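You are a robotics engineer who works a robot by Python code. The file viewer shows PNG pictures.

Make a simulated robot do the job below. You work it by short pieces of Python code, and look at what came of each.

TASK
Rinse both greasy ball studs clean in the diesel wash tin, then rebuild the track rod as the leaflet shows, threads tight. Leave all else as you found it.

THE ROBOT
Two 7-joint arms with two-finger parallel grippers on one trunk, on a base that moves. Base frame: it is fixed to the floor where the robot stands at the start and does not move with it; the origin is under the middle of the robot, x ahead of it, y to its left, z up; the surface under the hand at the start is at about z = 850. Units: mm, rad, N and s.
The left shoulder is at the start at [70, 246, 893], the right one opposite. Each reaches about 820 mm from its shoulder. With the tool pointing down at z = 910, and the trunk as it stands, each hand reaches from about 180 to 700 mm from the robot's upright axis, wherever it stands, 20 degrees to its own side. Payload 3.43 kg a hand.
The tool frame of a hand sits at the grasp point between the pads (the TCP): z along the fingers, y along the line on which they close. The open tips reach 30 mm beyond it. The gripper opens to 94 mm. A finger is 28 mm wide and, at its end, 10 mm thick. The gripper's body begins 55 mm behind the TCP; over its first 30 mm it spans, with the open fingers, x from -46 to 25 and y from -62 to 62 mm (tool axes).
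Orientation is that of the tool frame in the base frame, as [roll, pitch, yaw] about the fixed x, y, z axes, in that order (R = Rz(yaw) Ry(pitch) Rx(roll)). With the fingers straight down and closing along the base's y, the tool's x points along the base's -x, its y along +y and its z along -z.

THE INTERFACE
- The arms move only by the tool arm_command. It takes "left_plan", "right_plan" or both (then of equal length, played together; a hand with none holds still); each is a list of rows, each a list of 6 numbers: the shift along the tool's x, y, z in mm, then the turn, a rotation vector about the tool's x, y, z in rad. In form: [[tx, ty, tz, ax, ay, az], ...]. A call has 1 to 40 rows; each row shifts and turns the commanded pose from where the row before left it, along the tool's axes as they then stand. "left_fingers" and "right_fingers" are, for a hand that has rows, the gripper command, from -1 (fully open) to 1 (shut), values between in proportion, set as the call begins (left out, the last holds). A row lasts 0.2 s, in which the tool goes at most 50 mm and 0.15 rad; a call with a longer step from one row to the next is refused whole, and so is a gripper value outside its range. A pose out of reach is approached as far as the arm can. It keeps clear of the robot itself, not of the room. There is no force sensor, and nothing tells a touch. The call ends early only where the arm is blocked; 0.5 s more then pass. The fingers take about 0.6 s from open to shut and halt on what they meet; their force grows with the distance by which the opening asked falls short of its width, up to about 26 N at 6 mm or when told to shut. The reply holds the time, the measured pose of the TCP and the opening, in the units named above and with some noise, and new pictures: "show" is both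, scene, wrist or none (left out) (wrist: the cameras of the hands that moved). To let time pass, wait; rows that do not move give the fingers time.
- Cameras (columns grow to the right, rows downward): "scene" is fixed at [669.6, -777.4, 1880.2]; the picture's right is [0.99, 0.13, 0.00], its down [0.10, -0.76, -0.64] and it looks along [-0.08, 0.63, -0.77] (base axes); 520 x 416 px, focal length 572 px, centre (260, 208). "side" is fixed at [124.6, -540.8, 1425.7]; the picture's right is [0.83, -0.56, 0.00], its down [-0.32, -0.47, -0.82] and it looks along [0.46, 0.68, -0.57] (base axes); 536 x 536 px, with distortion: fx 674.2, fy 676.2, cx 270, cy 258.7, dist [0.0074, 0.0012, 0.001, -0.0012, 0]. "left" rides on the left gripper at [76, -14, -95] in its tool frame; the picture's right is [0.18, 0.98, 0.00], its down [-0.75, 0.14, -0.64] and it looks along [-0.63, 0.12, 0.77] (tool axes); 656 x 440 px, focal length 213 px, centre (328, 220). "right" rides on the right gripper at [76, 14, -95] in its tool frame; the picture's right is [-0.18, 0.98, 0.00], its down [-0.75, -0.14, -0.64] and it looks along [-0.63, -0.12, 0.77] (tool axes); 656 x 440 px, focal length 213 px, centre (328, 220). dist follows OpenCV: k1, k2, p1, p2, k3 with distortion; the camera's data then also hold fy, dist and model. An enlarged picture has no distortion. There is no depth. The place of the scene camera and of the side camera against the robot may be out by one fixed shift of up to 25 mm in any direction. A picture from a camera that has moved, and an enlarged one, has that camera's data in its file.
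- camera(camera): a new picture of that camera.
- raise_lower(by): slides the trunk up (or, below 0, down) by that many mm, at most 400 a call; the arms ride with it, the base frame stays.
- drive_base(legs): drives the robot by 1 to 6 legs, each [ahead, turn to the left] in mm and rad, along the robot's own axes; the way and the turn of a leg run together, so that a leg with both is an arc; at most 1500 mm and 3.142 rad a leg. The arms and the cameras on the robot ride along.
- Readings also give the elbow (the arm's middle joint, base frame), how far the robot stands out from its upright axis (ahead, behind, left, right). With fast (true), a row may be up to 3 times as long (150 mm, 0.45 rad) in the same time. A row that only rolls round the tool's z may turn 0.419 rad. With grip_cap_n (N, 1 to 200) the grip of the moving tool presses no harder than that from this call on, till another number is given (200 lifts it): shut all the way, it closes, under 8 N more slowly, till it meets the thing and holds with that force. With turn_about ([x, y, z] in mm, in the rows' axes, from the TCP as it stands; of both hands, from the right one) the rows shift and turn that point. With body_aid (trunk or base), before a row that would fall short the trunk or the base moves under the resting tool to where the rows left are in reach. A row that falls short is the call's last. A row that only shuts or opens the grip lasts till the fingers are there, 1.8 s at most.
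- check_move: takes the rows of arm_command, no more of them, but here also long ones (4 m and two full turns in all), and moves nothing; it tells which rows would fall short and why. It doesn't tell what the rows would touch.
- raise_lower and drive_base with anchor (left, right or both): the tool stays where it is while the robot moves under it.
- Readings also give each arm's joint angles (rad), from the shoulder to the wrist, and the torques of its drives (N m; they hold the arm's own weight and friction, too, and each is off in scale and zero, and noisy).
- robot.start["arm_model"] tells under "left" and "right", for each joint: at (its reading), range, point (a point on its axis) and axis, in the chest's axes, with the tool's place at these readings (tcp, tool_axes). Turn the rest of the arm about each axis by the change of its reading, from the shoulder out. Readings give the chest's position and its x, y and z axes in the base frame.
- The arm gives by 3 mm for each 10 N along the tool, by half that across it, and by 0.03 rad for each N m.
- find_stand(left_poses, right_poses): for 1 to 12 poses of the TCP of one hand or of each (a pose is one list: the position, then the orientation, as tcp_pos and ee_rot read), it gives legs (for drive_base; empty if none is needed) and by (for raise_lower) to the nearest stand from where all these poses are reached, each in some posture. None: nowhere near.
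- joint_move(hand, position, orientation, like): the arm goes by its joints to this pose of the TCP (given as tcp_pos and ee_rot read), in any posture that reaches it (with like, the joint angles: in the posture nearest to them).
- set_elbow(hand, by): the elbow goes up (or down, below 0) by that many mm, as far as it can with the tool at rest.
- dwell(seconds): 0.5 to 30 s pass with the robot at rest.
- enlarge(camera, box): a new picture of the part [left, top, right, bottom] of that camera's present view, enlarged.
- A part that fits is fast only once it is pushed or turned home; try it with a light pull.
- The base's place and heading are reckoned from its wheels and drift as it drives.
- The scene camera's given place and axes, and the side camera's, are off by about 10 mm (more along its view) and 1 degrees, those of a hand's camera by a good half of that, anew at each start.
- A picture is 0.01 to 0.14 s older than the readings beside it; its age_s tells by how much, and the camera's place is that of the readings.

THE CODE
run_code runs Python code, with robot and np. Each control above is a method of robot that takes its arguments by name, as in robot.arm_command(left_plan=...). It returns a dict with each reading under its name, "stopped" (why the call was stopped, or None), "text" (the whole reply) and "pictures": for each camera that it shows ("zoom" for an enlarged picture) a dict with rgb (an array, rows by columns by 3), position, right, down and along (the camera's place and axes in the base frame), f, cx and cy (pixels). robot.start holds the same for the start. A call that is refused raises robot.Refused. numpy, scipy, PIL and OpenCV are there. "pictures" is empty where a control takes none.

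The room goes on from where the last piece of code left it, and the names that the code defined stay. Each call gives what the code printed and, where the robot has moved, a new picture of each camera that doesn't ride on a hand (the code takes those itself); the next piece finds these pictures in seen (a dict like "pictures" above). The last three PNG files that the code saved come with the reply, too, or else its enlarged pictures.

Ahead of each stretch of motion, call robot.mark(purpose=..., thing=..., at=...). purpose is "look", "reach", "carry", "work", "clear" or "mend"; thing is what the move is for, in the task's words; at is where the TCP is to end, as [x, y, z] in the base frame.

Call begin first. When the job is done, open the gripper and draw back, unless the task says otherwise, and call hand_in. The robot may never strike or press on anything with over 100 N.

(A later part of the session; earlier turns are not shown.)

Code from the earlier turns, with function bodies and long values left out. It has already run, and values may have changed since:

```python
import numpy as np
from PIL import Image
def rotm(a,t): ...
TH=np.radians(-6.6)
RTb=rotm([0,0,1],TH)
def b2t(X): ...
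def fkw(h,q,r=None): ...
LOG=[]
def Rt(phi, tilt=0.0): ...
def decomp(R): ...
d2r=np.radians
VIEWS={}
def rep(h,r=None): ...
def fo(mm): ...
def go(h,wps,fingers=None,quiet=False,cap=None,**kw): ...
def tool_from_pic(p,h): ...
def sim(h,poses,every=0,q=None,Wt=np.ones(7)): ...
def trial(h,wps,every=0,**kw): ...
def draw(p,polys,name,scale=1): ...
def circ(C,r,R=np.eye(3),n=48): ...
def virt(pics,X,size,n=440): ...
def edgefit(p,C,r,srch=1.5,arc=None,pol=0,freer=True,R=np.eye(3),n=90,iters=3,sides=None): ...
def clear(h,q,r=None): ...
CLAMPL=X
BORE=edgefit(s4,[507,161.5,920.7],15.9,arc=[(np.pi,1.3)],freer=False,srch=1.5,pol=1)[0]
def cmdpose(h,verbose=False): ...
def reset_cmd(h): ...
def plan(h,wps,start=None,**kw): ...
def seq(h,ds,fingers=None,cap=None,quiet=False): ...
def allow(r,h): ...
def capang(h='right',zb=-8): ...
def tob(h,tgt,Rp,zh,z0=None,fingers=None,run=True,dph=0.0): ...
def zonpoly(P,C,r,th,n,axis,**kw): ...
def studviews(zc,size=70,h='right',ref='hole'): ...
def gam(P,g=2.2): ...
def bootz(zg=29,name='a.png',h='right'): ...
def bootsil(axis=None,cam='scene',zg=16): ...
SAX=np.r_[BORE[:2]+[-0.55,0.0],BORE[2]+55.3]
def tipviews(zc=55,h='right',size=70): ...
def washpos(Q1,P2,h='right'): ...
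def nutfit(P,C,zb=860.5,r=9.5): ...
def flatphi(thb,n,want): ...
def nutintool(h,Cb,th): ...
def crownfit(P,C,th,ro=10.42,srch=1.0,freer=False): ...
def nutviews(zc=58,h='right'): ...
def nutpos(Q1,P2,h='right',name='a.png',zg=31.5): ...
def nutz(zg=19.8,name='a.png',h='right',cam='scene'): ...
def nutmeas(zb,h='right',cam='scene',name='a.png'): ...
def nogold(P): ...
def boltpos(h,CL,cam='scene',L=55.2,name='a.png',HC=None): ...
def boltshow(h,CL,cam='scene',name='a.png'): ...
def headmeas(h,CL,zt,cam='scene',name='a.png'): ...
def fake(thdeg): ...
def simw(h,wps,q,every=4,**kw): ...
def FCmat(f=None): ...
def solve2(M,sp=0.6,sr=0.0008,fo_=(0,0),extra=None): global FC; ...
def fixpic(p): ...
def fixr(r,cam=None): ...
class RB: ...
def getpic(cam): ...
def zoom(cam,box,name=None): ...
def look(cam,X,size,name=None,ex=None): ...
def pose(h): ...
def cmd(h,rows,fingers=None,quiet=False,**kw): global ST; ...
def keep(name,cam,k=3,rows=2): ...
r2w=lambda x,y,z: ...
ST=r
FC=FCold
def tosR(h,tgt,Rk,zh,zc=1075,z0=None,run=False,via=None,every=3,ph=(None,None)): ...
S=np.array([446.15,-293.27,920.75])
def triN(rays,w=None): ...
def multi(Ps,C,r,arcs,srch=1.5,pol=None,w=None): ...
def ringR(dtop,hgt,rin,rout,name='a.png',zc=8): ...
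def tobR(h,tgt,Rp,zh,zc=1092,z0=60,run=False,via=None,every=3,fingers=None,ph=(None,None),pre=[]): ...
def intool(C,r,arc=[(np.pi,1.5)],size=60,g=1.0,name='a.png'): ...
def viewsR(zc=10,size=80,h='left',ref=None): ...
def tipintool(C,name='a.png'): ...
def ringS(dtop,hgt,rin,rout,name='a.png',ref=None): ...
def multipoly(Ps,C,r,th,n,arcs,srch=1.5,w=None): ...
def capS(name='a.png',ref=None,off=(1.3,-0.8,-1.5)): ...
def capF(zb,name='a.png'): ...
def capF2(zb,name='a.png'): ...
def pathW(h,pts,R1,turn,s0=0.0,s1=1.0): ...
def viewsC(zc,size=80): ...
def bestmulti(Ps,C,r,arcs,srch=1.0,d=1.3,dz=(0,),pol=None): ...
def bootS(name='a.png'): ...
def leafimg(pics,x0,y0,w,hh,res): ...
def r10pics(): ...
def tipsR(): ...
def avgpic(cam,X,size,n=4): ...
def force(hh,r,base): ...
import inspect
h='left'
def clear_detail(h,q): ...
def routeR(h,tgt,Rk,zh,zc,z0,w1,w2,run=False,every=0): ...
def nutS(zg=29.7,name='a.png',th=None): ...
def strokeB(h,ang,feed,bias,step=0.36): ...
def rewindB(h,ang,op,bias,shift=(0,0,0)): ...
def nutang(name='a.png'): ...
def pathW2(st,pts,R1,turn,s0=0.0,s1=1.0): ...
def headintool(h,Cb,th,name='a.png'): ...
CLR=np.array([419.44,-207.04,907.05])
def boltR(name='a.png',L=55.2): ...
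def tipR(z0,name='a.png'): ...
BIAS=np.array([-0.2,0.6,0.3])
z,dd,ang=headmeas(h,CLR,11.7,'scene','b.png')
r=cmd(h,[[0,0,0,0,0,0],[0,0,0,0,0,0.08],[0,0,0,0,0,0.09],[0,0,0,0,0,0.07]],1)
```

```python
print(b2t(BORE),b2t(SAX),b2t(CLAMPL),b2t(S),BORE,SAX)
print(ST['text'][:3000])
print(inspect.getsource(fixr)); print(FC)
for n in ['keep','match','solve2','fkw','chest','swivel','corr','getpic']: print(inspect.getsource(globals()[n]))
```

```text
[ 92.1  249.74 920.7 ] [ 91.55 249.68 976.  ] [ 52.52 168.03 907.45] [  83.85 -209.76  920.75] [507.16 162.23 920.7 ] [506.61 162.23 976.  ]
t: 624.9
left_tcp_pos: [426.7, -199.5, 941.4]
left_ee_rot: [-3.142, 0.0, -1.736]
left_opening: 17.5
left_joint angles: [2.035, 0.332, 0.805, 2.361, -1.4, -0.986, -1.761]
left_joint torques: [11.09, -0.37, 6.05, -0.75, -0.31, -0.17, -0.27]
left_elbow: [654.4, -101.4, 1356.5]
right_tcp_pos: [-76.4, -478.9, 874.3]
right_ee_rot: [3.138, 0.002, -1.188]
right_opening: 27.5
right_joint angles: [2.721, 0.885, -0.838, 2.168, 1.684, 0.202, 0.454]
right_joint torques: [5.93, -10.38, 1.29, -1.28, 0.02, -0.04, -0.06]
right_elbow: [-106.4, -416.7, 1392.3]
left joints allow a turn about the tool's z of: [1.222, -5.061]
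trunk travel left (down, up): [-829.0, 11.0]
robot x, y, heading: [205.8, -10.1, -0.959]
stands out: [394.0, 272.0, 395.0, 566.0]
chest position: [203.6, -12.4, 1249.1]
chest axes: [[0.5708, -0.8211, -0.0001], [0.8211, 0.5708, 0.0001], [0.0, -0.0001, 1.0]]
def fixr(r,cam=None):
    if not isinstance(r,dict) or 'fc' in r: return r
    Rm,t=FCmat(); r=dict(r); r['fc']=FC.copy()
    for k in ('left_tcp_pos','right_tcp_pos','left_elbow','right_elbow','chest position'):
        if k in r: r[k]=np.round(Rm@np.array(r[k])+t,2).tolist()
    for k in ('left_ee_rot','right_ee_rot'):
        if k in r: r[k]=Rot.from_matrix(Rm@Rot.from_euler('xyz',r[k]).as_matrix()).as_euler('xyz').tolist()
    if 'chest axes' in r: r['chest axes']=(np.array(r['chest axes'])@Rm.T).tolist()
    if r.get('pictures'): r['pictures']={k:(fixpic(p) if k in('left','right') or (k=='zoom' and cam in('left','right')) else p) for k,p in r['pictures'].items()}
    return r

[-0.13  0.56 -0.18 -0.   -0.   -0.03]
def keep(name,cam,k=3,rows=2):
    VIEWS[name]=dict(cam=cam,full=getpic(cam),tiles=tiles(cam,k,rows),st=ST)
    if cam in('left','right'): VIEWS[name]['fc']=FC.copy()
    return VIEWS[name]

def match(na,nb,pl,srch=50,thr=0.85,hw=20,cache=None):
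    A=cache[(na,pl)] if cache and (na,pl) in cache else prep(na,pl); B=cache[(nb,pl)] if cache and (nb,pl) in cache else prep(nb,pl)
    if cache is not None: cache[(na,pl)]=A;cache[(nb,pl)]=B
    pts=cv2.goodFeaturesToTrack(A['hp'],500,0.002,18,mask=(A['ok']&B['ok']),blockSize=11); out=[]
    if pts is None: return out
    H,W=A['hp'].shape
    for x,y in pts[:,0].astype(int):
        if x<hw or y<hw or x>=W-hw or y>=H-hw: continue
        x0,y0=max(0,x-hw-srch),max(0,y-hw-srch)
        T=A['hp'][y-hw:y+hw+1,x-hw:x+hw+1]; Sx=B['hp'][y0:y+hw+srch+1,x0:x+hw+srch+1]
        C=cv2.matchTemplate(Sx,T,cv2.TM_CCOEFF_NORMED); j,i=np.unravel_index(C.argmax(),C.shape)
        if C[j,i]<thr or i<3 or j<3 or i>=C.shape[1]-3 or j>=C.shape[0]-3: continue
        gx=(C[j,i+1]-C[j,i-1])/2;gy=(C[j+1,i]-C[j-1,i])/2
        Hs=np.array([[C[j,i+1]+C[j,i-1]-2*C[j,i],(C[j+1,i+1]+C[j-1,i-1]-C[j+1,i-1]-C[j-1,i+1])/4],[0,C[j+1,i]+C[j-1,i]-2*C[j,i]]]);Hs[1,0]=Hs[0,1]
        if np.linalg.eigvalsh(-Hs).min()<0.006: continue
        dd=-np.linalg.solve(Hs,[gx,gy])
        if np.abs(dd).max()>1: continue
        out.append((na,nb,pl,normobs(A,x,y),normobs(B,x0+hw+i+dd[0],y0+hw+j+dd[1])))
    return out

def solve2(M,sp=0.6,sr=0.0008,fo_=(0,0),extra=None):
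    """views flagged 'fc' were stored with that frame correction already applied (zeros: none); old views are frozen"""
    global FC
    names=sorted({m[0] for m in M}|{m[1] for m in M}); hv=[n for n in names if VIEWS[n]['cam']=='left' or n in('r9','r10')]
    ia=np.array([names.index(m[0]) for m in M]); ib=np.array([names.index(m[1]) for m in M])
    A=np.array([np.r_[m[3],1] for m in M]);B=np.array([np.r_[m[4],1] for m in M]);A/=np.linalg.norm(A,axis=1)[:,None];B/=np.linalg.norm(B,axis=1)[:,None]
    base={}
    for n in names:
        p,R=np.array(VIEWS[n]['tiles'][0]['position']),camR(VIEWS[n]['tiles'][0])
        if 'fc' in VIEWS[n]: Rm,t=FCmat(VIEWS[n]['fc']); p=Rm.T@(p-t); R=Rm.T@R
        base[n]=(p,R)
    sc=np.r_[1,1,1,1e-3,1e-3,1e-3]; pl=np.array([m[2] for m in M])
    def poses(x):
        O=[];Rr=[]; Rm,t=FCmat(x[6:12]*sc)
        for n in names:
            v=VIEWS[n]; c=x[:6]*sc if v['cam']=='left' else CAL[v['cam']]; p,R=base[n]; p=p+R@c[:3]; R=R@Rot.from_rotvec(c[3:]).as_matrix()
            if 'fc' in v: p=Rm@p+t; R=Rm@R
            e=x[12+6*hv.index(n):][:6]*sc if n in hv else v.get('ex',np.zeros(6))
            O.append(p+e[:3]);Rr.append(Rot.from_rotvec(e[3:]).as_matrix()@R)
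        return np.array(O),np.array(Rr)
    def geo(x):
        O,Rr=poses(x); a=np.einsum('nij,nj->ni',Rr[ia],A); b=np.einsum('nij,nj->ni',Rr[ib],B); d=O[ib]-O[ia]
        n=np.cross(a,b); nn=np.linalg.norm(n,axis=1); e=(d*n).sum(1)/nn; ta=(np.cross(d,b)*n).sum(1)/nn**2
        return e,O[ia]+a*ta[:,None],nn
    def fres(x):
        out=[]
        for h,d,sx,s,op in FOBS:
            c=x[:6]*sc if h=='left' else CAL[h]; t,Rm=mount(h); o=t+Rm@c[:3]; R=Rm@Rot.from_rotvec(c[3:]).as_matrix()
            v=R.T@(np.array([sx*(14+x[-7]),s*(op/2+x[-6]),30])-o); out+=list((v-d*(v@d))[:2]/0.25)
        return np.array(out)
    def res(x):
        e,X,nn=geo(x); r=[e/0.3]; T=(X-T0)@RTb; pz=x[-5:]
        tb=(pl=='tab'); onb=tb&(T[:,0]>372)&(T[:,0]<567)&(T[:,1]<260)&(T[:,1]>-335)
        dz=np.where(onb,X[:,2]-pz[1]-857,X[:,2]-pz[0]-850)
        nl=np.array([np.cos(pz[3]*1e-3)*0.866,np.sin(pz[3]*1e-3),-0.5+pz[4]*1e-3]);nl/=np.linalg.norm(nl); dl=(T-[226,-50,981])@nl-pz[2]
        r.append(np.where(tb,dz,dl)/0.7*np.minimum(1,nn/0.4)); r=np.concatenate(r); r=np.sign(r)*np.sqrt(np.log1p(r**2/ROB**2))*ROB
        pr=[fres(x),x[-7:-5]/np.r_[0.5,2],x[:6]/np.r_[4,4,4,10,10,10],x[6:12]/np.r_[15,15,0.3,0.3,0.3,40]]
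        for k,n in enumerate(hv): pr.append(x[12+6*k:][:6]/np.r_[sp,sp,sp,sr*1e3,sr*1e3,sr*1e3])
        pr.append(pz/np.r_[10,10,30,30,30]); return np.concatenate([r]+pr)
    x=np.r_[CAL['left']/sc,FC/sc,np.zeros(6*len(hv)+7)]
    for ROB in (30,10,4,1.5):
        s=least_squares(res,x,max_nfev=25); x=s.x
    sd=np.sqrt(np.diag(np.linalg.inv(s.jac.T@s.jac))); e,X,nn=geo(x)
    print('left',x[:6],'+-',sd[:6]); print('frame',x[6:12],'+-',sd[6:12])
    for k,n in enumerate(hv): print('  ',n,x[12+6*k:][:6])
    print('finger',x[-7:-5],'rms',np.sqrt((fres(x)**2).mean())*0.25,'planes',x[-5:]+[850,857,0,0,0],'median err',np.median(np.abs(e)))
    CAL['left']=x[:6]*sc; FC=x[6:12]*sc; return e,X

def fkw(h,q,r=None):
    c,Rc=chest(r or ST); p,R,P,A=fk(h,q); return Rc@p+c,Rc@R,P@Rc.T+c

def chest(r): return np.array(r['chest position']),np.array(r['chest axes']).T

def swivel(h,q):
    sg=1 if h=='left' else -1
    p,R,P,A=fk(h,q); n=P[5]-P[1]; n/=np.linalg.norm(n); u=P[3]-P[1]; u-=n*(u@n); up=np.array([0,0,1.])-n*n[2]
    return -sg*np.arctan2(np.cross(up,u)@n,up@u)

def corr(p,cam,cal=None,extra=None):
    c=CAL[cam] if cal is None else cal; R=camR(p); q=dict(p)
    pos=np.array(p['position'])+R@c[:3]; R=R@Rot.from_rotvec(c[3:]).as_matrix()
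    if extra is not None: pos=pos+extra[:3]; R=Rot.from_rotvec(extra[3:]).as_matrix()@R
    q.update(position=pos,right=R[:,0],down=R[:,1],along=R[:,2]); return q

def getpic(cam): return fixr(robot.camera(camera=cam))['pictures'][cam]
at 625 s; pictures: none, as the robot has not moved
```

```python
h='left'
def turned(st,d):
    Rz=rotm([0,0,1],d); c0=np.array([205.8,-10.1,0.]); Rm,t=FCmat(); c0=Rm@c0+t; c0[2]=0
    s=dict(st); s['chest position']=(c0+Rz@(np.array(st['chest position'])-c0)).tolist(); s['chest axes']=(np.array(st['chest axes'])@Rz.T).tolist(); return s,Rz,c0
ST0=ST
p,R=pose(h); print('now',b2t(p),np.degrees(decomp(R)[0]-TH), 'right',b2t(pose('right')[0]))
print([ (k,VIEWS[k]['cam'],VIEWS[k]['st'].get('robot x, y, heading')) for k in VIEWS])
# lift with unwinding
for dturn in (55,60,65):
    ST=ST0
    wps=pathW(h,[p+[0,0,45],np.r_[p[:2]+RTb[:2,:2]@[10,-10],1045]],Rt(d2r(-40)),d2r(235),0.3,1.0)
    st,ps=plan(h,wps,blend=10,vend=10,w=0.147); q=sim(h,ps,0); print(len(ps))
    s,Rz,c0=turned(ST0,d2r(dturn)); ST=s
    p1,R1,_=fkw(h,q); print('turn',dturn,'hand',b2t(p1),np.degrees(decomp(R1)[0]-TH),'shoulder',b2t(fkw(h,q)[2][1]),'right hand',b2t(fkw('right',ST0['right_joint angles'])[0]))
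    _,ps=plan(h,[(BORE+[0,0,110],R1),(BORE+[0,0,40],R1)],start=(p1,R1),blend=10); q2=sim(h,ps,3,q=q)
ST=ST0
```

```text
now [  47.18 -126.31  941.83] 85.30196096184385 right [-429.78 -446.7   873.61]
[('r1', 'right', [204.9, -11.1, 0.543]), ('l1', 'left', [204.9, -11.1, 0.543]), ('s1', 'scene', [204.9, -11.1, 0.543]), ('d1', 'side', [204.9, -11.1, 0.543]), ('r2', 'right', [204.9, -11.1, 0.543]), ('r3', 'right', [204.9, -11.1, 0.543]), ('r4', 'right', [204.9, -11.1, 0.543]), ('r5', 'right', [204.9, -11.1, 0.543]), ('r6', 'right', [204.9, -11.1, 0.543]), ('r7', 'right', [204.9, -11.1, 0.543]), ('r8', 'right', [204.9, -11.1, 0.543]), ('l2', 'left', [204.9, -11.1, 0.543]), ('r9', 'right', [204.9, -11.1, 0.543]), ('s2', 'scene', [204.9, -11.1, 0.543]), ('d2', 'side', [204.9, -11.1, 0.543]), ('l3', 'left', [205.7, -10.1, -0.959]), ('r10', 'right', [205.7, -10.1, -0.959]), ('l4', 'left', [205.7, -10.1, -0.959]), ('l5', 'left', [205.7, -10.1, -0.959])]
  sim 24 [  57. -136. 1041.] psi 121 [ 0.93  0.54  2.02  2.42 -0.65 -2.81 -2.96] (-61, 251) err 14.4
  sim 25 [  57. -136. 1043.] psi 119 [ 0.99  0.52  1.98  2.43 -0.61 -2.81 -2.96] (-57, 249) err 25.3
  sim 26 [  57. -136. 1045.] psi 118 [ 1.03  0.5   1.95  2.44 -0.58 -2.81 -2.96] (-54, 249) err 32.3
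  sim 27 [  57. -136. 1045.] psi 117 [ 1.04  0.49  1.94  2.44 -0.58 -2.81 -2.96] (-53, 249) err 35.2
  worst clear [-66, 208] limit margin 0.03
28
turn 55 hand [  73.35  125.34 1060.3 ] 20.1055619771065 shoulder [-136.88  292.34 1249.05] right hand [  75.78 -435.18  874.04]
  sim 0 [  75.  133. 1058.] psi 117 [ 1.02  0.52  1.96  2.46 -0.58 -2.82 -2.98] (135, 447) err 0.0
  sim 1 [  78.  153. 1054.] psi 117 [ 1.    0.59  1.98  2.49 -0.56 -2.84 -2.98] (134, 458) err 5.9
  sim 2 [  82.  184. 1046.] psi 115 [ 1.02  0.64  1.98  2.49 -0.54 -2.84 -2.98] (128, 464) err 19.8
  sim 3 [  87.  219. 1038.] psi 113 [ 1.03  0.7   1.96  2.49 -0.52 -2.84 -2.98] (122, 468) err 36.8
  sim 4 [  92.  249. 1022.] psi 112 [ 1.02  0.75  1.93  2.49 -0.55 -2.84 -2.98] (113, 465) err 52.6
  sim 5 [ 92. 250. 990.] psi 114 [ 0.94  0.74  1.87  2.49 -0.69 -2.84 -2.98] (104, 474) err 57.4
  sim 6 [ 92. 250. 969.] psi 116 [ 0.9   0.74  1.84  2.49 -0.78 -2.84 -2.98] (100, 481) err 60.9
  sim 7 [ 92. 250. 961.] psi 117 [ 0.88  0.74  1.82  2.49 -0.81 -2.84 -2.98] (99, 484) err 62.6
  worst clear [99, 447] limit margin 0.02
  sim 24 [  57. -136. 1041.] psi 121 [ 0.93  0.54  2.02  2.42 -0.65 -2.81 -2.96] (-61, 251) err 14.4
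  sim 25 [  57. -136. 1043.] psi 119 [ 0.99  0.52  1.98  2.43 -0.61 -2.81 -2.96] (-57, 249) err 25.3
  sim 26 [  57. -136. 1045.] psi 118 [ 1.03  0.5   1.95  2.44 -0.58 -2.81 -2.96] (-54, 249) err 32.3
  sim 27 [  57. -136. 1045.] psi 117 [ 1.04  0.49  1.94  2.44 -0.58 -2.81 -2.96] (-53, 249) err 35.2
  worst clear [-66, 208] limit margin 0.03
28
turn 60 hand [  65.3   147.78 1060.3 ] 25.105561977106493 shoulder [-158.68  295.81 1249.05] right hand [ 116.57 -410.41  874.04]
  sim 0 [  68.  156. 1058.] psi 118 [ 1.01  0.53  1.97  2.45 -0.57 -2.83 -2.98] (138, 483) err 0.0
  sim 1 [  73.  177. 1052.] psi 117 [ 1.01  0.58  1.97  2.48 -0.57 -2.83 -2.98] (137, 488) err 9.9
  sim 2 [  82.  211. 1042.] psi 115 [ 1.02  0.65  1.97  2.49 -0.56 -2.83 -2.98] (132, 484) err 26.0
  sim 3 [  91.  246. 1028.] psi 113 [ 1.03  0.71  1.94  2.49 -0.57 -2.83 -2.98] (125, 479) err 44.8
  sim 4 [ 92. 250. 993.] psi 115 [ 0.95  0.71  1.88  2.49 -0.71 -2.83 -2.98] (115, 486) err 53.6
  sim 5 [ 92. 250. 970.] psi 117 [ 0.9   0.7   1.84  2.49 -0.8  -2.83 -2.98] (111, 493) err 59.4
  sim 6 [ 92. 250. 961.] psi 118 [ 0.88  0.7   1.83  2.49 -0.84 -2.83 -2.98] (110, 496) err 62.2
  worst clear [110, 479] limit margin 0.02
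  sim 24 [  57. -136. 1041.] psi 121 [ 0.93  0.54  2.02  2.42 -0.65 -2.81 -2.96] (-61, 251) err 14.4
  sim 25 [  57. -136. 1043.] psi 119 [ 0.99  0.52  1.98  2.43 -0.61 -2.81 -2.96] (-57, 249) err 25.3
  sim 26 [  57. -136. 1045.] psi 118 [ 1.03  0.5   1.95  2.44 -0.58 -2.81 -2.96] (-54, 249) err 32.3
  sim 27 [  57. -136. 1045.] psi 117 [ 1.04  0.49  1.94  2.44 -0.58 -2.81 -2.96] (-53, 249) err 35.2
  worst clear [-66, 208] limit margin 0.03
28
turn 65 hand [  55.32  169.42 1060.3 ] 30.1055619771065 shoulder [-180.71  297.38 1249.05] right hand [ 155.05 -382.17  874.04]
  sim 0 [  59.  177. 1058.] psi 118 [ 1.01  0.52  1.96  2.44 -0.57 -2.83 -2.98] (143, 494) err 0.0
  sim 1 [  67.  194. 1051.] psi 117 [ 1.02  0.56  1.96  2.45 -0.58 -2.83 -2.98] (140, 492) err 10.2
  sim 2 [  80.  222. 1041.] psi 115 [ 1.02  0.61  1.96  2.46 -0.58 -2.83 -2.98] (135, 489) err 26.6
  sim 3 [  92.  249. 1022.] psi 114 [ 1.01  0.65  1.93  2.45 -0.62 -2.83 -2.98] (128, 486) err 44.0
  sim 4 [ 92. 250. 990.] psi 117 [ 0.95  0.64  1.88  2.44 -0.74 -2.83 -2.98] (116, 488) err 51.4
  sim 5 [ 92. 250. 969.] psi 118 [ 0.91  0.63  1.84  2.42 -0.81 -2.83 -2.98] (109, 490) err 56.2
  sim 6 [ 92. 250. 961.] psi 119 [ 0.9   0.62  1.83  2.41 -0.83 -2.83 -2.98] (106, 491) err 58.2
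  worst clear [106, 486] limit margin 0.02
at 625 s; pictures: none, as the robot has not moved
```

```python
ST=ST0; reset_cmd('left'); reset_cmd('right')
p,R=cmdpose('left'); pr,Rr_=cmdpose('right')
lift=[0,6,16,24,24,14,6]
rowsL=[np.r_[R.T@np.array([0,0,z]),0,0,0].tolist() for z in lift]; rowsR=[np.r_[Rr_.T@np.array([0,0,z]),0,0,0].tolist() for z in lift]
print(robot.check_move(left_plan=rowsL,right_plan=rowsR)['text'])
q=sim('left',[(p+[0,0,z],R) for z in np.cumsum(lift)],0); qr=sim('right',[(pr+[0,0,z],Rr_) for z in np.cumsum(lift)],0)
for a in range(0,66,10):
    ST,_,_=turned(ST0,d2r(a)); print(a,clear('left',q),clear('right',qr),np.round(b2t(fkw('left',q)[0])),np.round(b2t(fkw('left',q)[2][3])),np.round(b2t(fkw('right',qr)[0])),np.round(b2t(fkw('right',qr)[2][3])))
ST,_,_=turned(ST0,d2r(62)); p1,R1,_=fkw('left',q); print(np.degrees(decomp(R1)[0]-TH))
_,ps=plan('left',[(np.r_[BORE[:2],p1[2]],R1),(BORE+[0,0,40],R1)],start=(p1,R1),blend=5); q2=sim('left',ps,2,q=q)
ST=ST0
```

```text
every row is in reach
  sim 6 [  47. -126. 1032.] psi 53 [ 2.26  0.47  0.95  2.44 -1.02 -1.13 -1.9 ] (124, 262) err 0.0
  worst clear [79, 262] limit margin 0.07
  sim 6 [-430. -447.  964.] psi 9 [ 2.94  0.59 -0.96  2.31  2.46  0.32 -0.34] (560, 881) err 0.0
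  worst clear [551, 881] limit margin 0.02
0 (124, 262) (560, 881) [  47. -126. 1032.] [ 269.   46. 1406.] [-430. -447.  964.] [-435. -331. 1469.]
10 (102, 270) (496, 842) [  73.  -83. 1032.] [ 261.  125. 1406.] [-341. -481.  964.] [-366. -368. 1469.]
20 (87, 290) (423, 768) [  91.  -36. 1032.] [ 241.  202. 1406.] [-247. -500.  964.] [-291. -393. 1469.]
30 (81, 324) (348, 664) [ 101.   14. 1032.] [ 207.  274. 1406.] [-152. -502.  964.] [-214. -405. 1469.]
40 (83, 370) (272, 563) [ 102.   65. 1032.] [ 161.  339. 1406.] [ -57. -488.  964.] [-135. -402. 1469.]
50 (94, 427) (197, 469) [  94.  114. 1032.] [ 104.  395. 1406.] [  33. -457.  964.] [ -59. -386. 1469.]
60 (119, 436) (118, 383) [  78.  162. 1032.] [  39.  440. 1406.] [ 117. -411.  964.] [  14. -357. 1469.]
147.30195905412393
  sim 0 [  75.  179. 1032.] psi 54 [ 2.26  0.5   0.94  2.45 -1.02 -1.14 -1.92] (120, 437) err 0.0
  sim 2 [  87.  227. 1032.] psi 57 [ 2.3   0.69  0.83  2.47 -1.05 -1.2  -2.07] (113, 425) err 0.0
  sim 4 [ 92. 250. 988.] psi 59 [ 2.19  0.73  0.72  2.44 -1.25 -1.14 -2.09] (95, 420) err 0.0
  sim 6 [ 92. 250. 961.] psi 59 [ 2.11  0.69  0.7   2.41 -1.36 -1.1  -2.05] (83, 420) err 0.0
  worst clear [83, 420] limit margin 0.04
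at 625 s; pictures: scene, side
```

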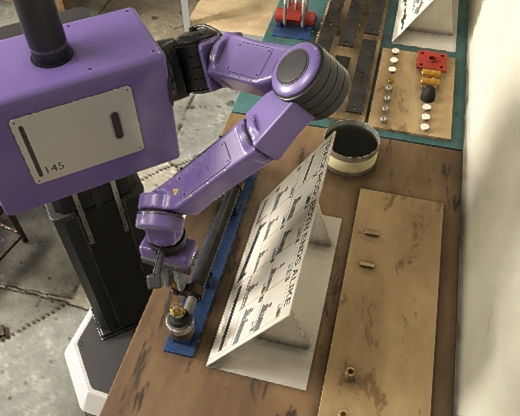

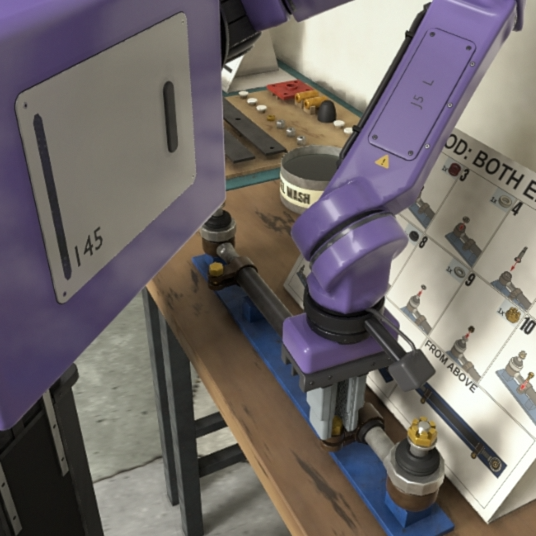

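```python
robot.mark(purpose='clear',thing='clamp bolt (right end)',at=[float(p[0]),float(p[1]),float(p[2]+90)])
r=fixr(robot.arm_command(left_plan=rowsL,right_plan=rowsR,left_fingers=float(fo(26)))); ST=r; rep('left'); rep('right')
assert not r['stopped'] and r['left_tcp_pos'][2]>1020 and r['right_tcp_pos'][2]>950
robot.mark(purpose='reach',thing='boot (left end)',at=[float(BORE[0]),float(BORE[1]),float(BORE[2]+40)])
raw=robot.drive_base(legs=[[0,float(d2r(64))]])
FC_old=FC.copy(); FC=FC*np.array([0.3,0.3,1,1,1,1-64/86.]); ST=fixr(raw); print(raw['stopped'],raw['robot x, y, heading']); rep('left'); rep('right')
reset_cmd('left'); reset_cmd('right')
P=look('left',BORE+[0,0,25],130)
draw(gam(P,1.3),[(circ(SAX,4.55),(0,255,0)),(circ(SAX+[0,0,-15],12.6),(0,255,255)),(circ(BORE+[0,0,9],19),(255,0,255))],'a.png');
```

```text
t=627.4 left p=[ 418.41 -205.67 1033.04] tab=[  46.2 -125.9 1033. ] phi=84.6 tilt=[ 0.09 -0.11] open=26.4 q=[ 2.26  0.47  0.96  2.44 -1.01 -1.13 -1.92] psi=53 clr=(125, 263) chestz=1249.42 tq=[10.    0.15  5.8  -2.39 -0.09 -0.14 -0.02] stop=None
t=627.4 right p=[ -90.45 -469.05  963.15] tab=[-429.  -446.   963.2] phi=116.7 tilt=[ 0.21 -0.11] open=27.5 q=[ 2.96  0.6  -0.96  2.31  2.39  0.33 -0.27] psi=10 clr=(561, 881) chestz=1249.42 tq=[ 5.15 -9.78  1.12 -2.21  0.12 -0.05 -0.04] stop=None
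None [199.9, -11.1, 0.166]
t=630.8 left p=[ 466.31  105.86 1032.51] tab=[  58.   189.  1032.5] phi=150.4 tilt=[0.03 0.06] open=26.4 q=[ 2.26  0.47  0.95  2.45 -1.02 -1.13 -1.92] psi=53 clr=(133, 452) chestz=1249.32 tq=[10.13 -0.23  5.76 -2.51 -0.11 -0.13  0.02] stop=None
t=630.8 right p=[ 501.09 -466.34  962.96] tab=[ 158.3 -375.4  963. ] phi=-177.4 tilt=[ 0.1  -0.11] open=27.5 q=[ 2.96  0.6  -0.96  2.31  2.38  0.33 -0.27] psi=10 clr=(72, 343) chestz=1249.32 tq=[ 6.19 -9.5   1.17 -2.19  0.02 -0.07 -0.06] stop=None
at 631 s; pictures: scene, side, a.png
```

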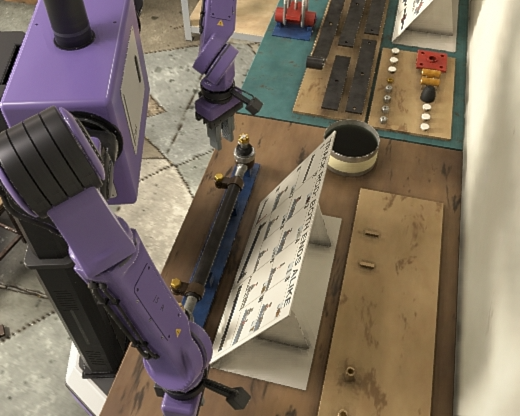

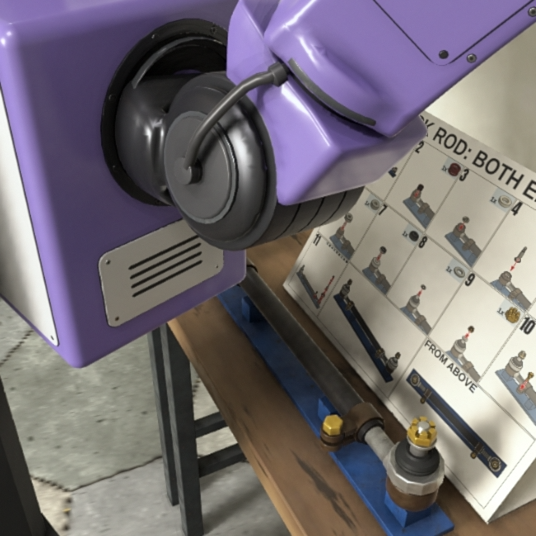

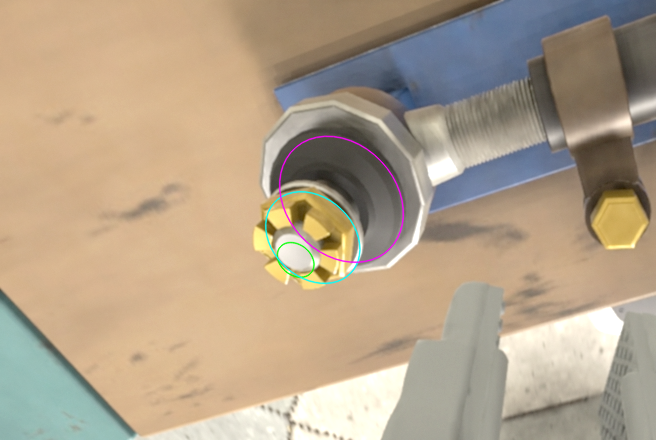

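```python
def tipL(name='a.png'):
    P=look('left',BORE+[0,0,30],75); G=gam(P,1.2)
    c=[edgefit(G,SAX+[dx,dy,0],4.55,srch=0.6,freer=False) for dx in np.arange(-3,3.1,0.75) for dy in np.arange(-3,3.1,0.75)]; c.sort(key=lambda a:-a[2]); t=c[0]
    print('tip',t[0]-SAX,round(t[2],2),[(np.round(a[0]-SAX,1)[:2].tolist(),round(a[2],2)) for a in c[1:5]])
    off=np.r_[(t[0]-SAX)[:2],0]
    Ps=[G,gam(look('scene',BORE+[0,0,30],75),1.3)]
    ims=[draw(virt([Ps[0]],BORE+off+[0,0,30],70,700),[(circ(t[0],4.55),(0,255,0)),(circ(BORE+off+[0,0,9],20),(255,0,255))],'tmp.jpg'),draw(virt([Ps[1]],BORE+[0,0,28],75,700),[(circ(SAX,4.55),(0,255,0)),(circ(BORE+[0,0,9],20),(255,0,255))],'tmp.jpg')]
    Image.fromarray(np.hstack(ims)).save(name); return off
off=tipL()
for i,l in enumerate(LOG):
    if l[0]=='right' and 36<l[3]['right_opening']<41 and np.linalg.norm(np.array(l[3]['right_tcp_pos'][:2])-BORE[:2])<10: print(i,np.round(np.sum(l[1],axis=0),2),l[2],np.array(l[3]['right_tcp_pos'])-BORE,l[3]['right_opening'],l[3]['right_joint torques'])
for i,l in enumerate(LOG):
    if l[0]=='left' and 36<l[3]['left_opening']<41 and np.linalg.norm(np.array(l[3]['left_tcp_pos'][:2])-S[:2])<10: print(i,np.round(np.sum(l[1],axis=0),2),l[2],np.array(l[3]['left_tcp_pos'])-S,l[3]['left_opening'],l[3]['left_joint torques'])
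```

```text
tip [ 1.81 -1.01  0.  ] 0.88 [([1.8, -1.0], 0.88), ([1.8, -1.0], 0.88), ([1.8, -1.0], 0.87), ([1.8, -1.0], 0.84)]
33 [0 0 0 0 0 0] 0.14893617021276595 [ 0.24  1.77 31.6 ] 39.8 [13.11, 4.58, 2.27, -3.02, 0.04, -0.06, -0.04]
69 [ 631.6     2.03 -123.69   -0.     -0.      0.31] None [-0.26  0.77 92.1 ] 37.8 [11.3, 4.89, 2.49, -4.25, 0.0, -0.11, -0.04]
70 [ 1.41  0.13 20.    0.    0.    0.  ] None [-0.56  2.77 72.6 ] 37.8 [12.64, 5.03, 2.61, -3.78, 0.05, -0.08, -0.05]
71 [-0.84  0.93 35.    0.    0.    0.  ] None [-0.96  1.87 37.9 ] 37.8 [11.01, 4.09, 3.09, -1.96, 0.34, 0.26, -0.09]
72 [ 0.12 -0.49  4.5   0.    0.    0.  ] None [-0.96  1.77 37.7 ] 37.8 [7.12, 0.96, 2.1, 0.09, 0.33, -0.05, 0.06]
73 [-0.   0.  -6.5  0.   0.   0. ] None [-0.76  1.87 37.7 ] 37.8 [12.59, 5.71, 2.75, -2.14, 0.19, 0.38, -0.01]
76 [-0. -0.  7.  0.  0.  0.] 1 [ 0.74  0.47 41.6 ] 37.7 [5.95, 0.73, 2.08, -0.06, 0.33, -0.49, 0.02]
77 [-0.  -0.   4.5  0.   0.   0. ] None [ 0.34  0.67 40.8 ] 37.9 [4.14, 1.11, 1.15, -0.83, 0.18, -0.8, 0.0]
78 [ 0.  0. -9.  0.  0.  0.] None [ 0.34  0.67 40.7 ] 37.5 [11.66, 4.76, 3.23, -2.58, 0.15, -0.22, -0.01]
87 [0 0 0 0 0 0] 0.19148936170212771 [ 0.34 -0.13 68.6 ] 37.9 [12.41, 4.31, 2.74, -3.69, 0.0, -0.01, -0.06]
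179 [  82.91 -669.2  -127.41   -0.      0.      0.44] None [-3.89  3.   96.89] 38.2 [10.84, 4.58, 0.43, -4.33, -0.13, -0.02, -0.02]
180 [-2.97 -0.19 27.    0.   -0.    0.  ] None [-2.21 -0.75 69.7 ] 38.2 [10.98, 5.4, 0.85, -4.2, -0.02, -0.21, 0.05]
181 [ 1.1  -0.01 30.    0.    0.    0.  ] None [-1.51 -0.68 41.  ] 38.2 [10.72, 2.85, 2.9, -3.26, -0.09, 0.36, 0.0]
182 [-0.01 -0.03  7.    0.    0.    0.  ] None [-1.07  0.51 40.  ] 38.3 [5.35, -0.03, 1.53, -2.38, -0.16, 0.81, 0.0]
183 [-0.01  0.03 -7.5   0.    0.    0.  ] None [-0.97  0.41 39.9 ] 38.3 [11.7, 3.35, 2.65, -4.1, -0.11, 0.2, -0.06]
184 [-0.    0.01 -3.5   0.    0.    0.  ] None [-2.18  0.14 42.7 ] 38.3 [12.97, 3.64, 2.3, -4.06, -0.32, -0.07, 0.09]
185 [  0.53  -0.47 -49.     0.    -0.    -0.  ] None [-2.21 -0.65 93.4 ] 38.2 [11.22, 3.82, 3.21, -4.57, 0.0, -0.18, -0.03]
186 [ 0.68  1.47 14.74  0.    0.    0.  ] None [-1.94  1.44 78.89] 38.2 [11.65, 3.47, 3.01, -4.04, -0.17, -0.01, 0.03]
187 [-1.24 -0.23 21.27  0.    0.    0.  ] None [-1.45  1.12 56.59] 38.2 [11.96, 3.81, 1.67, -4.91, -0.35, -0.13, -0.04]
188 [ 0.06 -0.45 12.93  0.    0.    0.  ] None [-1.9  -0.47 43.3 ] 38.2 [11.91, 3.17, 2.22, -5.17, -0.28, 0.28, 0.03]
189 [ 0.77 -0.01 10.7   0.    0.    0.  ] None [-0.25  1.08 39.9 ] 38.2 [6.21, 0.51, 2.77, -1.35, 0.17, 0.62, 0.05]
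190 [ -0.02   0.02 -10.     0.     0.     0.  ] None [-0.16  0.88 40.  ] 38.2 [14.98, 5.18, 4.42, -5.57, -0.06, 0.24, -0.07]
199 [0 0 0 0 0 0] 0.21276595744680848 [-2.55  1.16 64.99] 36.5 [11.31, 4.77, 0.88, -4.27, -0.02, -0.11, 0.03]
at 631 s; pictures: a.png
```

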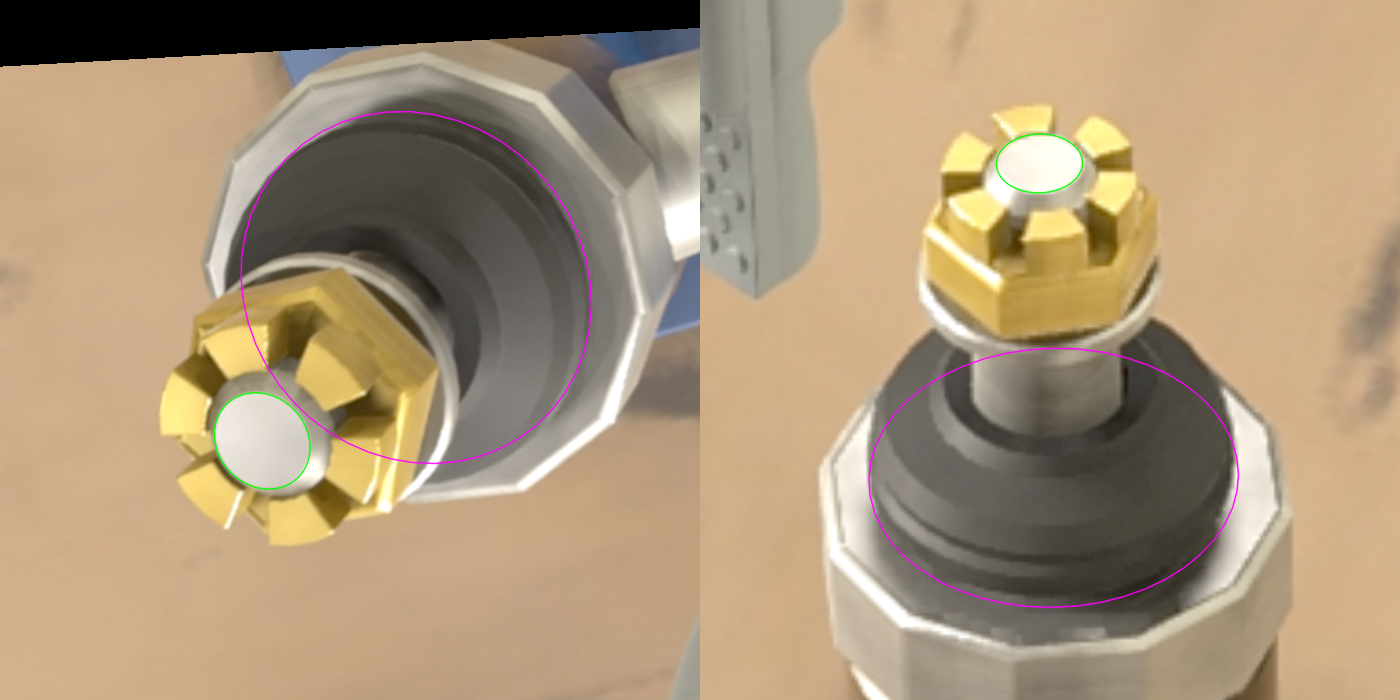

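```python
h='left'; BL=BORE+off; p,R=cmdpose(h); Rk=Rt(decomp(R)[0]-TH)
wps=[(np.r_[BL[:2],1030],Rk),(BL+[0,0,42],Rk)]
trial(h,wps,2,blend=6,v=28,acc=9,vend=7)
r=go(h,wps,fingers=fo(52),blend=6,v=28,acc=9,vend=7); cmdpose(h,True)
def bootview(name='a.png'):
    P=look('left',BL+[0,0,25],85); G=gam(P,1.3); pp,Rr=tool_from_pic(P['raw'],h)
    c=[edgefit(G,np.r_[pp[:2],SAX[2]]+[dx,dy,0],4.55,srch=0.6,freer=False) for dx in np.arange(-3,3.1,0.75) for dy in np.arange(-3,3.1,0.75)]; t=max(c,key=lambda a:a[2])
    print('tip in tool',(t[0]-pp)@Rr,round(t[2],2),'tcp',pose(h)[0]-BL)
    P2=gam(look('scene',BORE+[0,0,25],75),1.4)
    Image.fromarray(np.hstack([draw(virt([G],BL+[0,0,28],75,700),[(circ(t[0],4.55),(0,255,0))],'tmp.jpg'),virt([P2],BORE+[0,0,25],75,700)['rgb']])).save(name); return (t[0]-pp)@Rr,P2,G
v,PA,GA=bootview()
```

```text
sim 0 [  61.  194. 1033.] psi 54 [ 2.26  0.49  0.94  2.44 -1.02 -1.14 -1.94] (130, 448) err 0.0
  sim 2 [  81.  228. 1031.] psi 56 [ 2.26  0.61  0.87  2.41 -1.03 -1.18 -2.06] (116, 428) err 0.0
  sim 4 [ 94. 249. 998.] psi 57 [ 2.18  0.64  0.8   2.37 -1.16 -1.14 -2.11] (98, 416) err 0.0
  sim 6 [ 94. 249. 968.] psi 57 [ 2.1   0.6   0.76  2.34 -1.27 -1.09 -2.08] (84, 416) err 0.0
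  sim 7 [ 94. 249. 963.] psi 57 [ 2.08  0.59  0.76  2.33 -1.29 -1.08 -2.07] (82, 416) err 0.0
  worst clear [82, 416] limit margin 0.07
  8 rows; every row is in reach
t=632.7 left p=[509.95 160.21 961.81] tab=[ 95.1 248.1 961.8] phi=150.3 tilt=[-0.09 -0.05] open=52.6 q=[ 2.09  0.59  0.76  2.33 -1.29 -1.08 -2.07] psi=57 clr=(81, 415) chestz=1249.22 tq=[10.92 -1.3   5.69 -0.84 -0.23 -0.05  0.05] stop=None
actual-cmd [0.39 0.44 0.46] [-0.58  0.47 -0.01]
tip in tool [ -1.07   1.77 -13.7 ] 0.79 tcp [ 1.37 -0.57 41.57]
at 633 s; pictures: scene, side, a.png
```

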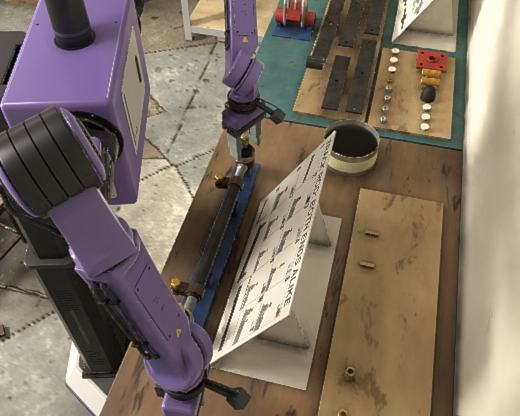

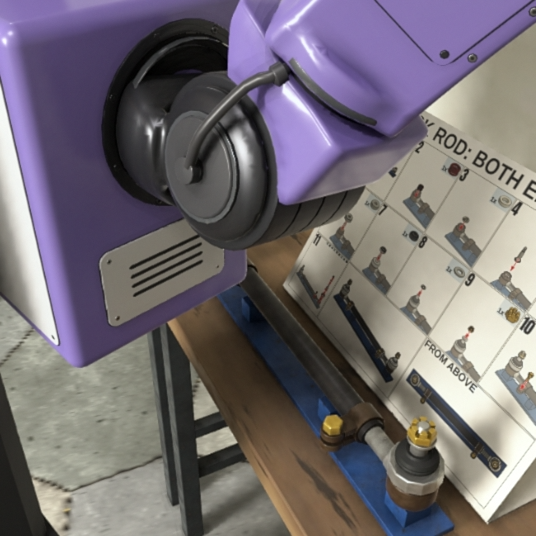

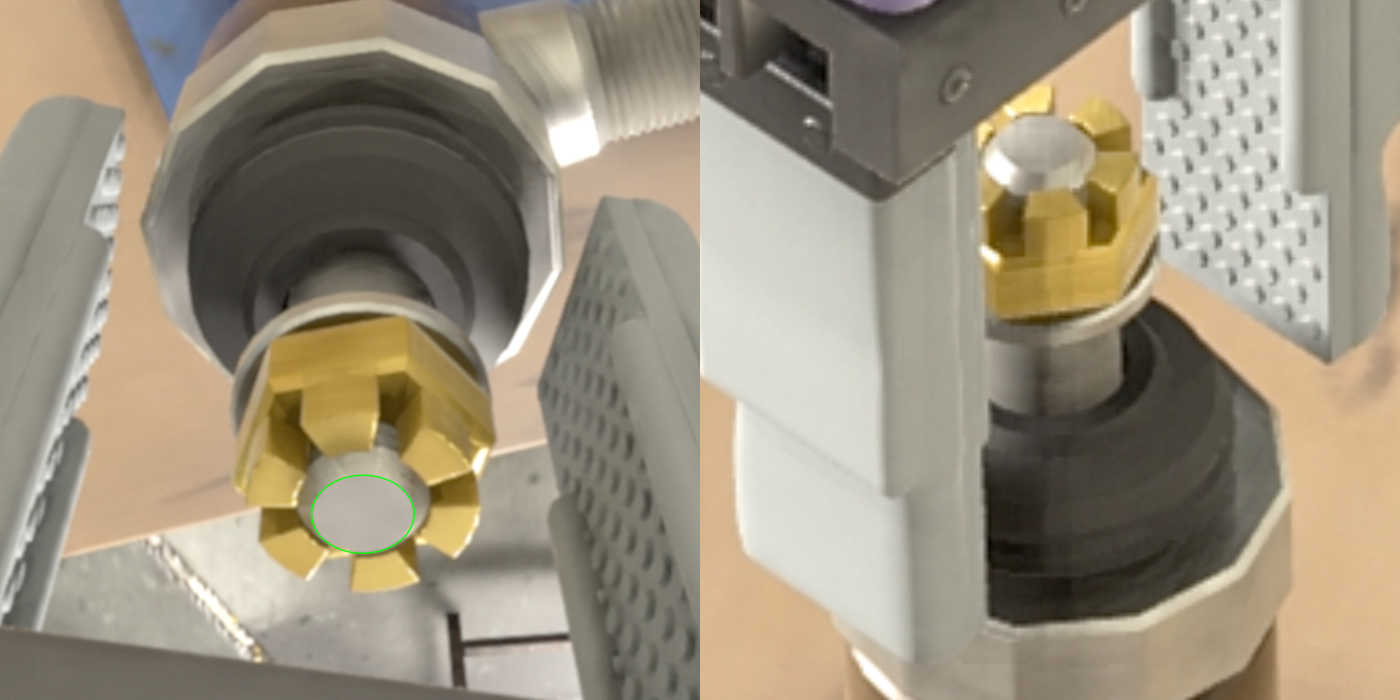

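```python
p,R=pose(h)
seq(h,[R@[-1.2,2.0,0.6]],quiet=True); base=np.array(ST[h+'_joint torques'])
cmd(h,[[0,0,0,0,0,0]],1); print(force(h,ST,base)); cmdpose(h,True)
v,PA,GA=bootview(); zA=np.mean([pose(h)[0][2] for _ in range(3)]); base2=np.array(ST[h+'_joint torques'])
```

```text
t=634.2 left p=[507.75 160.13 960.61] tab=[ 92.9 247.7 960.6] phi=150.3 tilt=[-0.2  -0.05] open=38.7 q=[ 2.09  0.58  0.75  2.33 -1.3  -1.07 -2.06] psi=57 clr=(81, 416) chestz=1249.22 tq=[10.82 -1.33  6.01 -1.02 -0.16  0.01  0.01] stop=None
(array([ 0.3, -0.1,  0.3]), array([0.6, 0.7, 1.4]), 1.0)
actual-cmd [ 1.1   0.37 -0.15] [0.14 1.   0.17]
tip in tool [  0.65  -0.22 -15.8 ] 0.78 tcp [-0.21 -1.06 39.99]
at 634 s; pictures: scene, side, a.png
```

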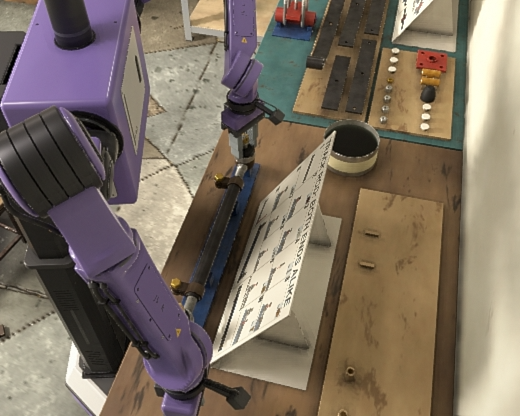

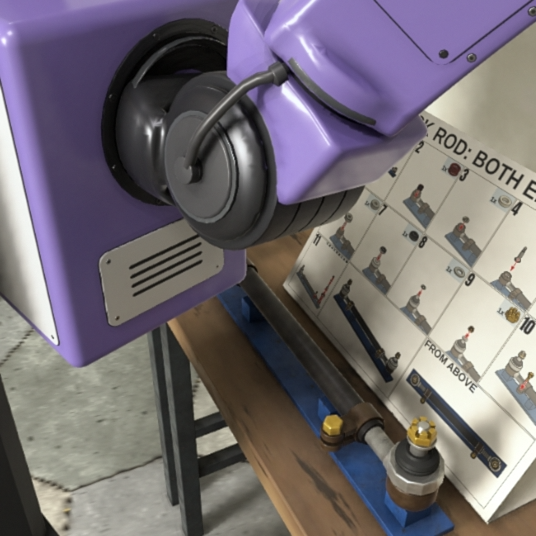

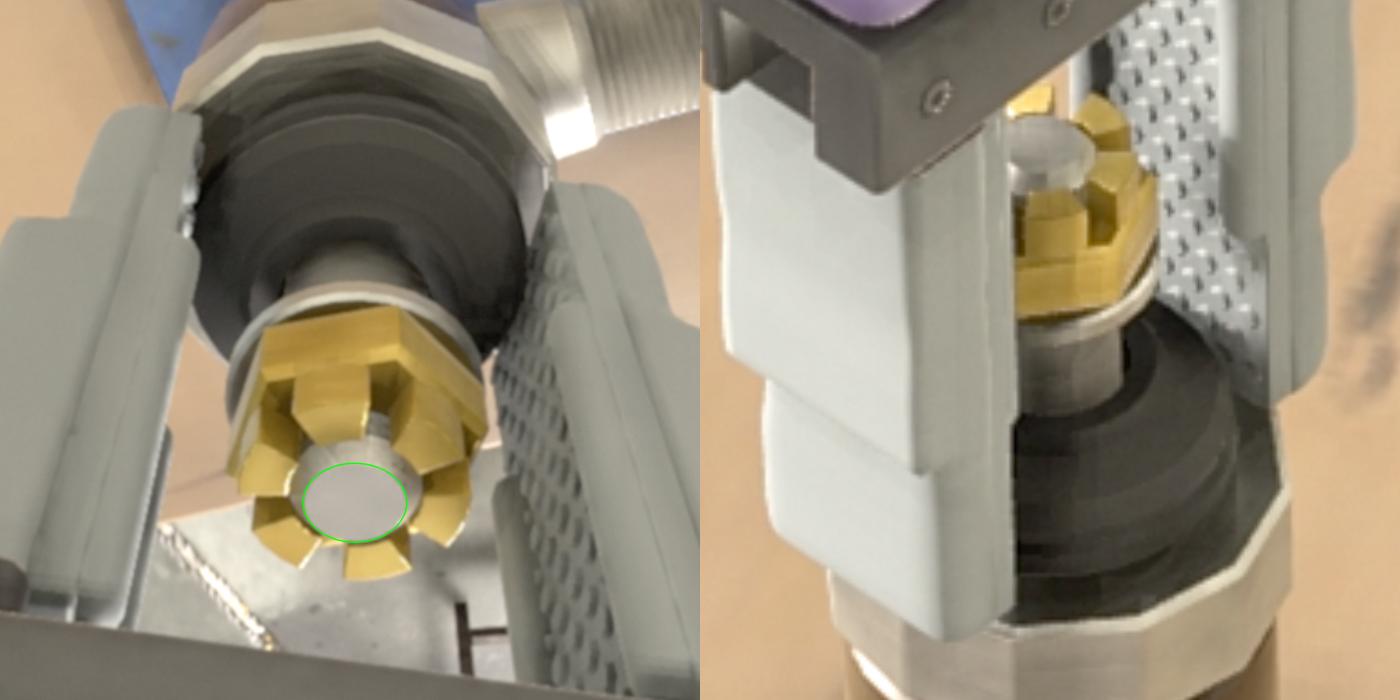

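```python
robot.mark(purpose='work',thing='boot (left end)',at=[float(BL[0]),float(BL[1]),float(BL[2]+42)])
seq(h,[[0,0,1.6],[0,0,1.4]]); print(force(h,ST,base2)); cmdpose(h,True)
v,PB,GB=bootview('b.png'); zB=np.mean([pose(h)[0][2] for _ in range(3)]); print('rise',zB-zA)
A_=virt([PA],BORE+[0,0,20],60,600)['rgb'].astype(float); B_=virt([PB],BORE+[0,0,20],60,600)['rgb'].astype(float)
Image.fromarray(np.hstack([A_,B_,np.clip(128+4*(B_-A_),0,255)]).astype(np.uint8)).save('a.png')
```

```text
t=634.9 left p=[507.75 160.33 964.01] tab=[ 92.9 247.9 964. ] phi=150.3 tilt=[-0.09 -0.05] open=38.7 q=[ 2.1   0.58  0.76  2.34 -1.29 -1.08 -2.06] psi=57 clr=(82, 417) chestz=1249.22 tq=[11.83 -0.72  6.24 -1.03 -0.03 -0.15  0.01] stop=None
(array([-0.6,  1.3,  3.8]), array([0.6, 0.7, 1.4]), 1.1)
actual-cmd [0.82 0.03 0.54] [-0.1   0.31 -0.08]
tip in tool [ -0.58  -0.36 -11.23] 0.78 tcp [-0.46 -1.26 43.73]
rise 3.7350625661982804
at 635 s; pictures: scene, side, b.png, a.png
```

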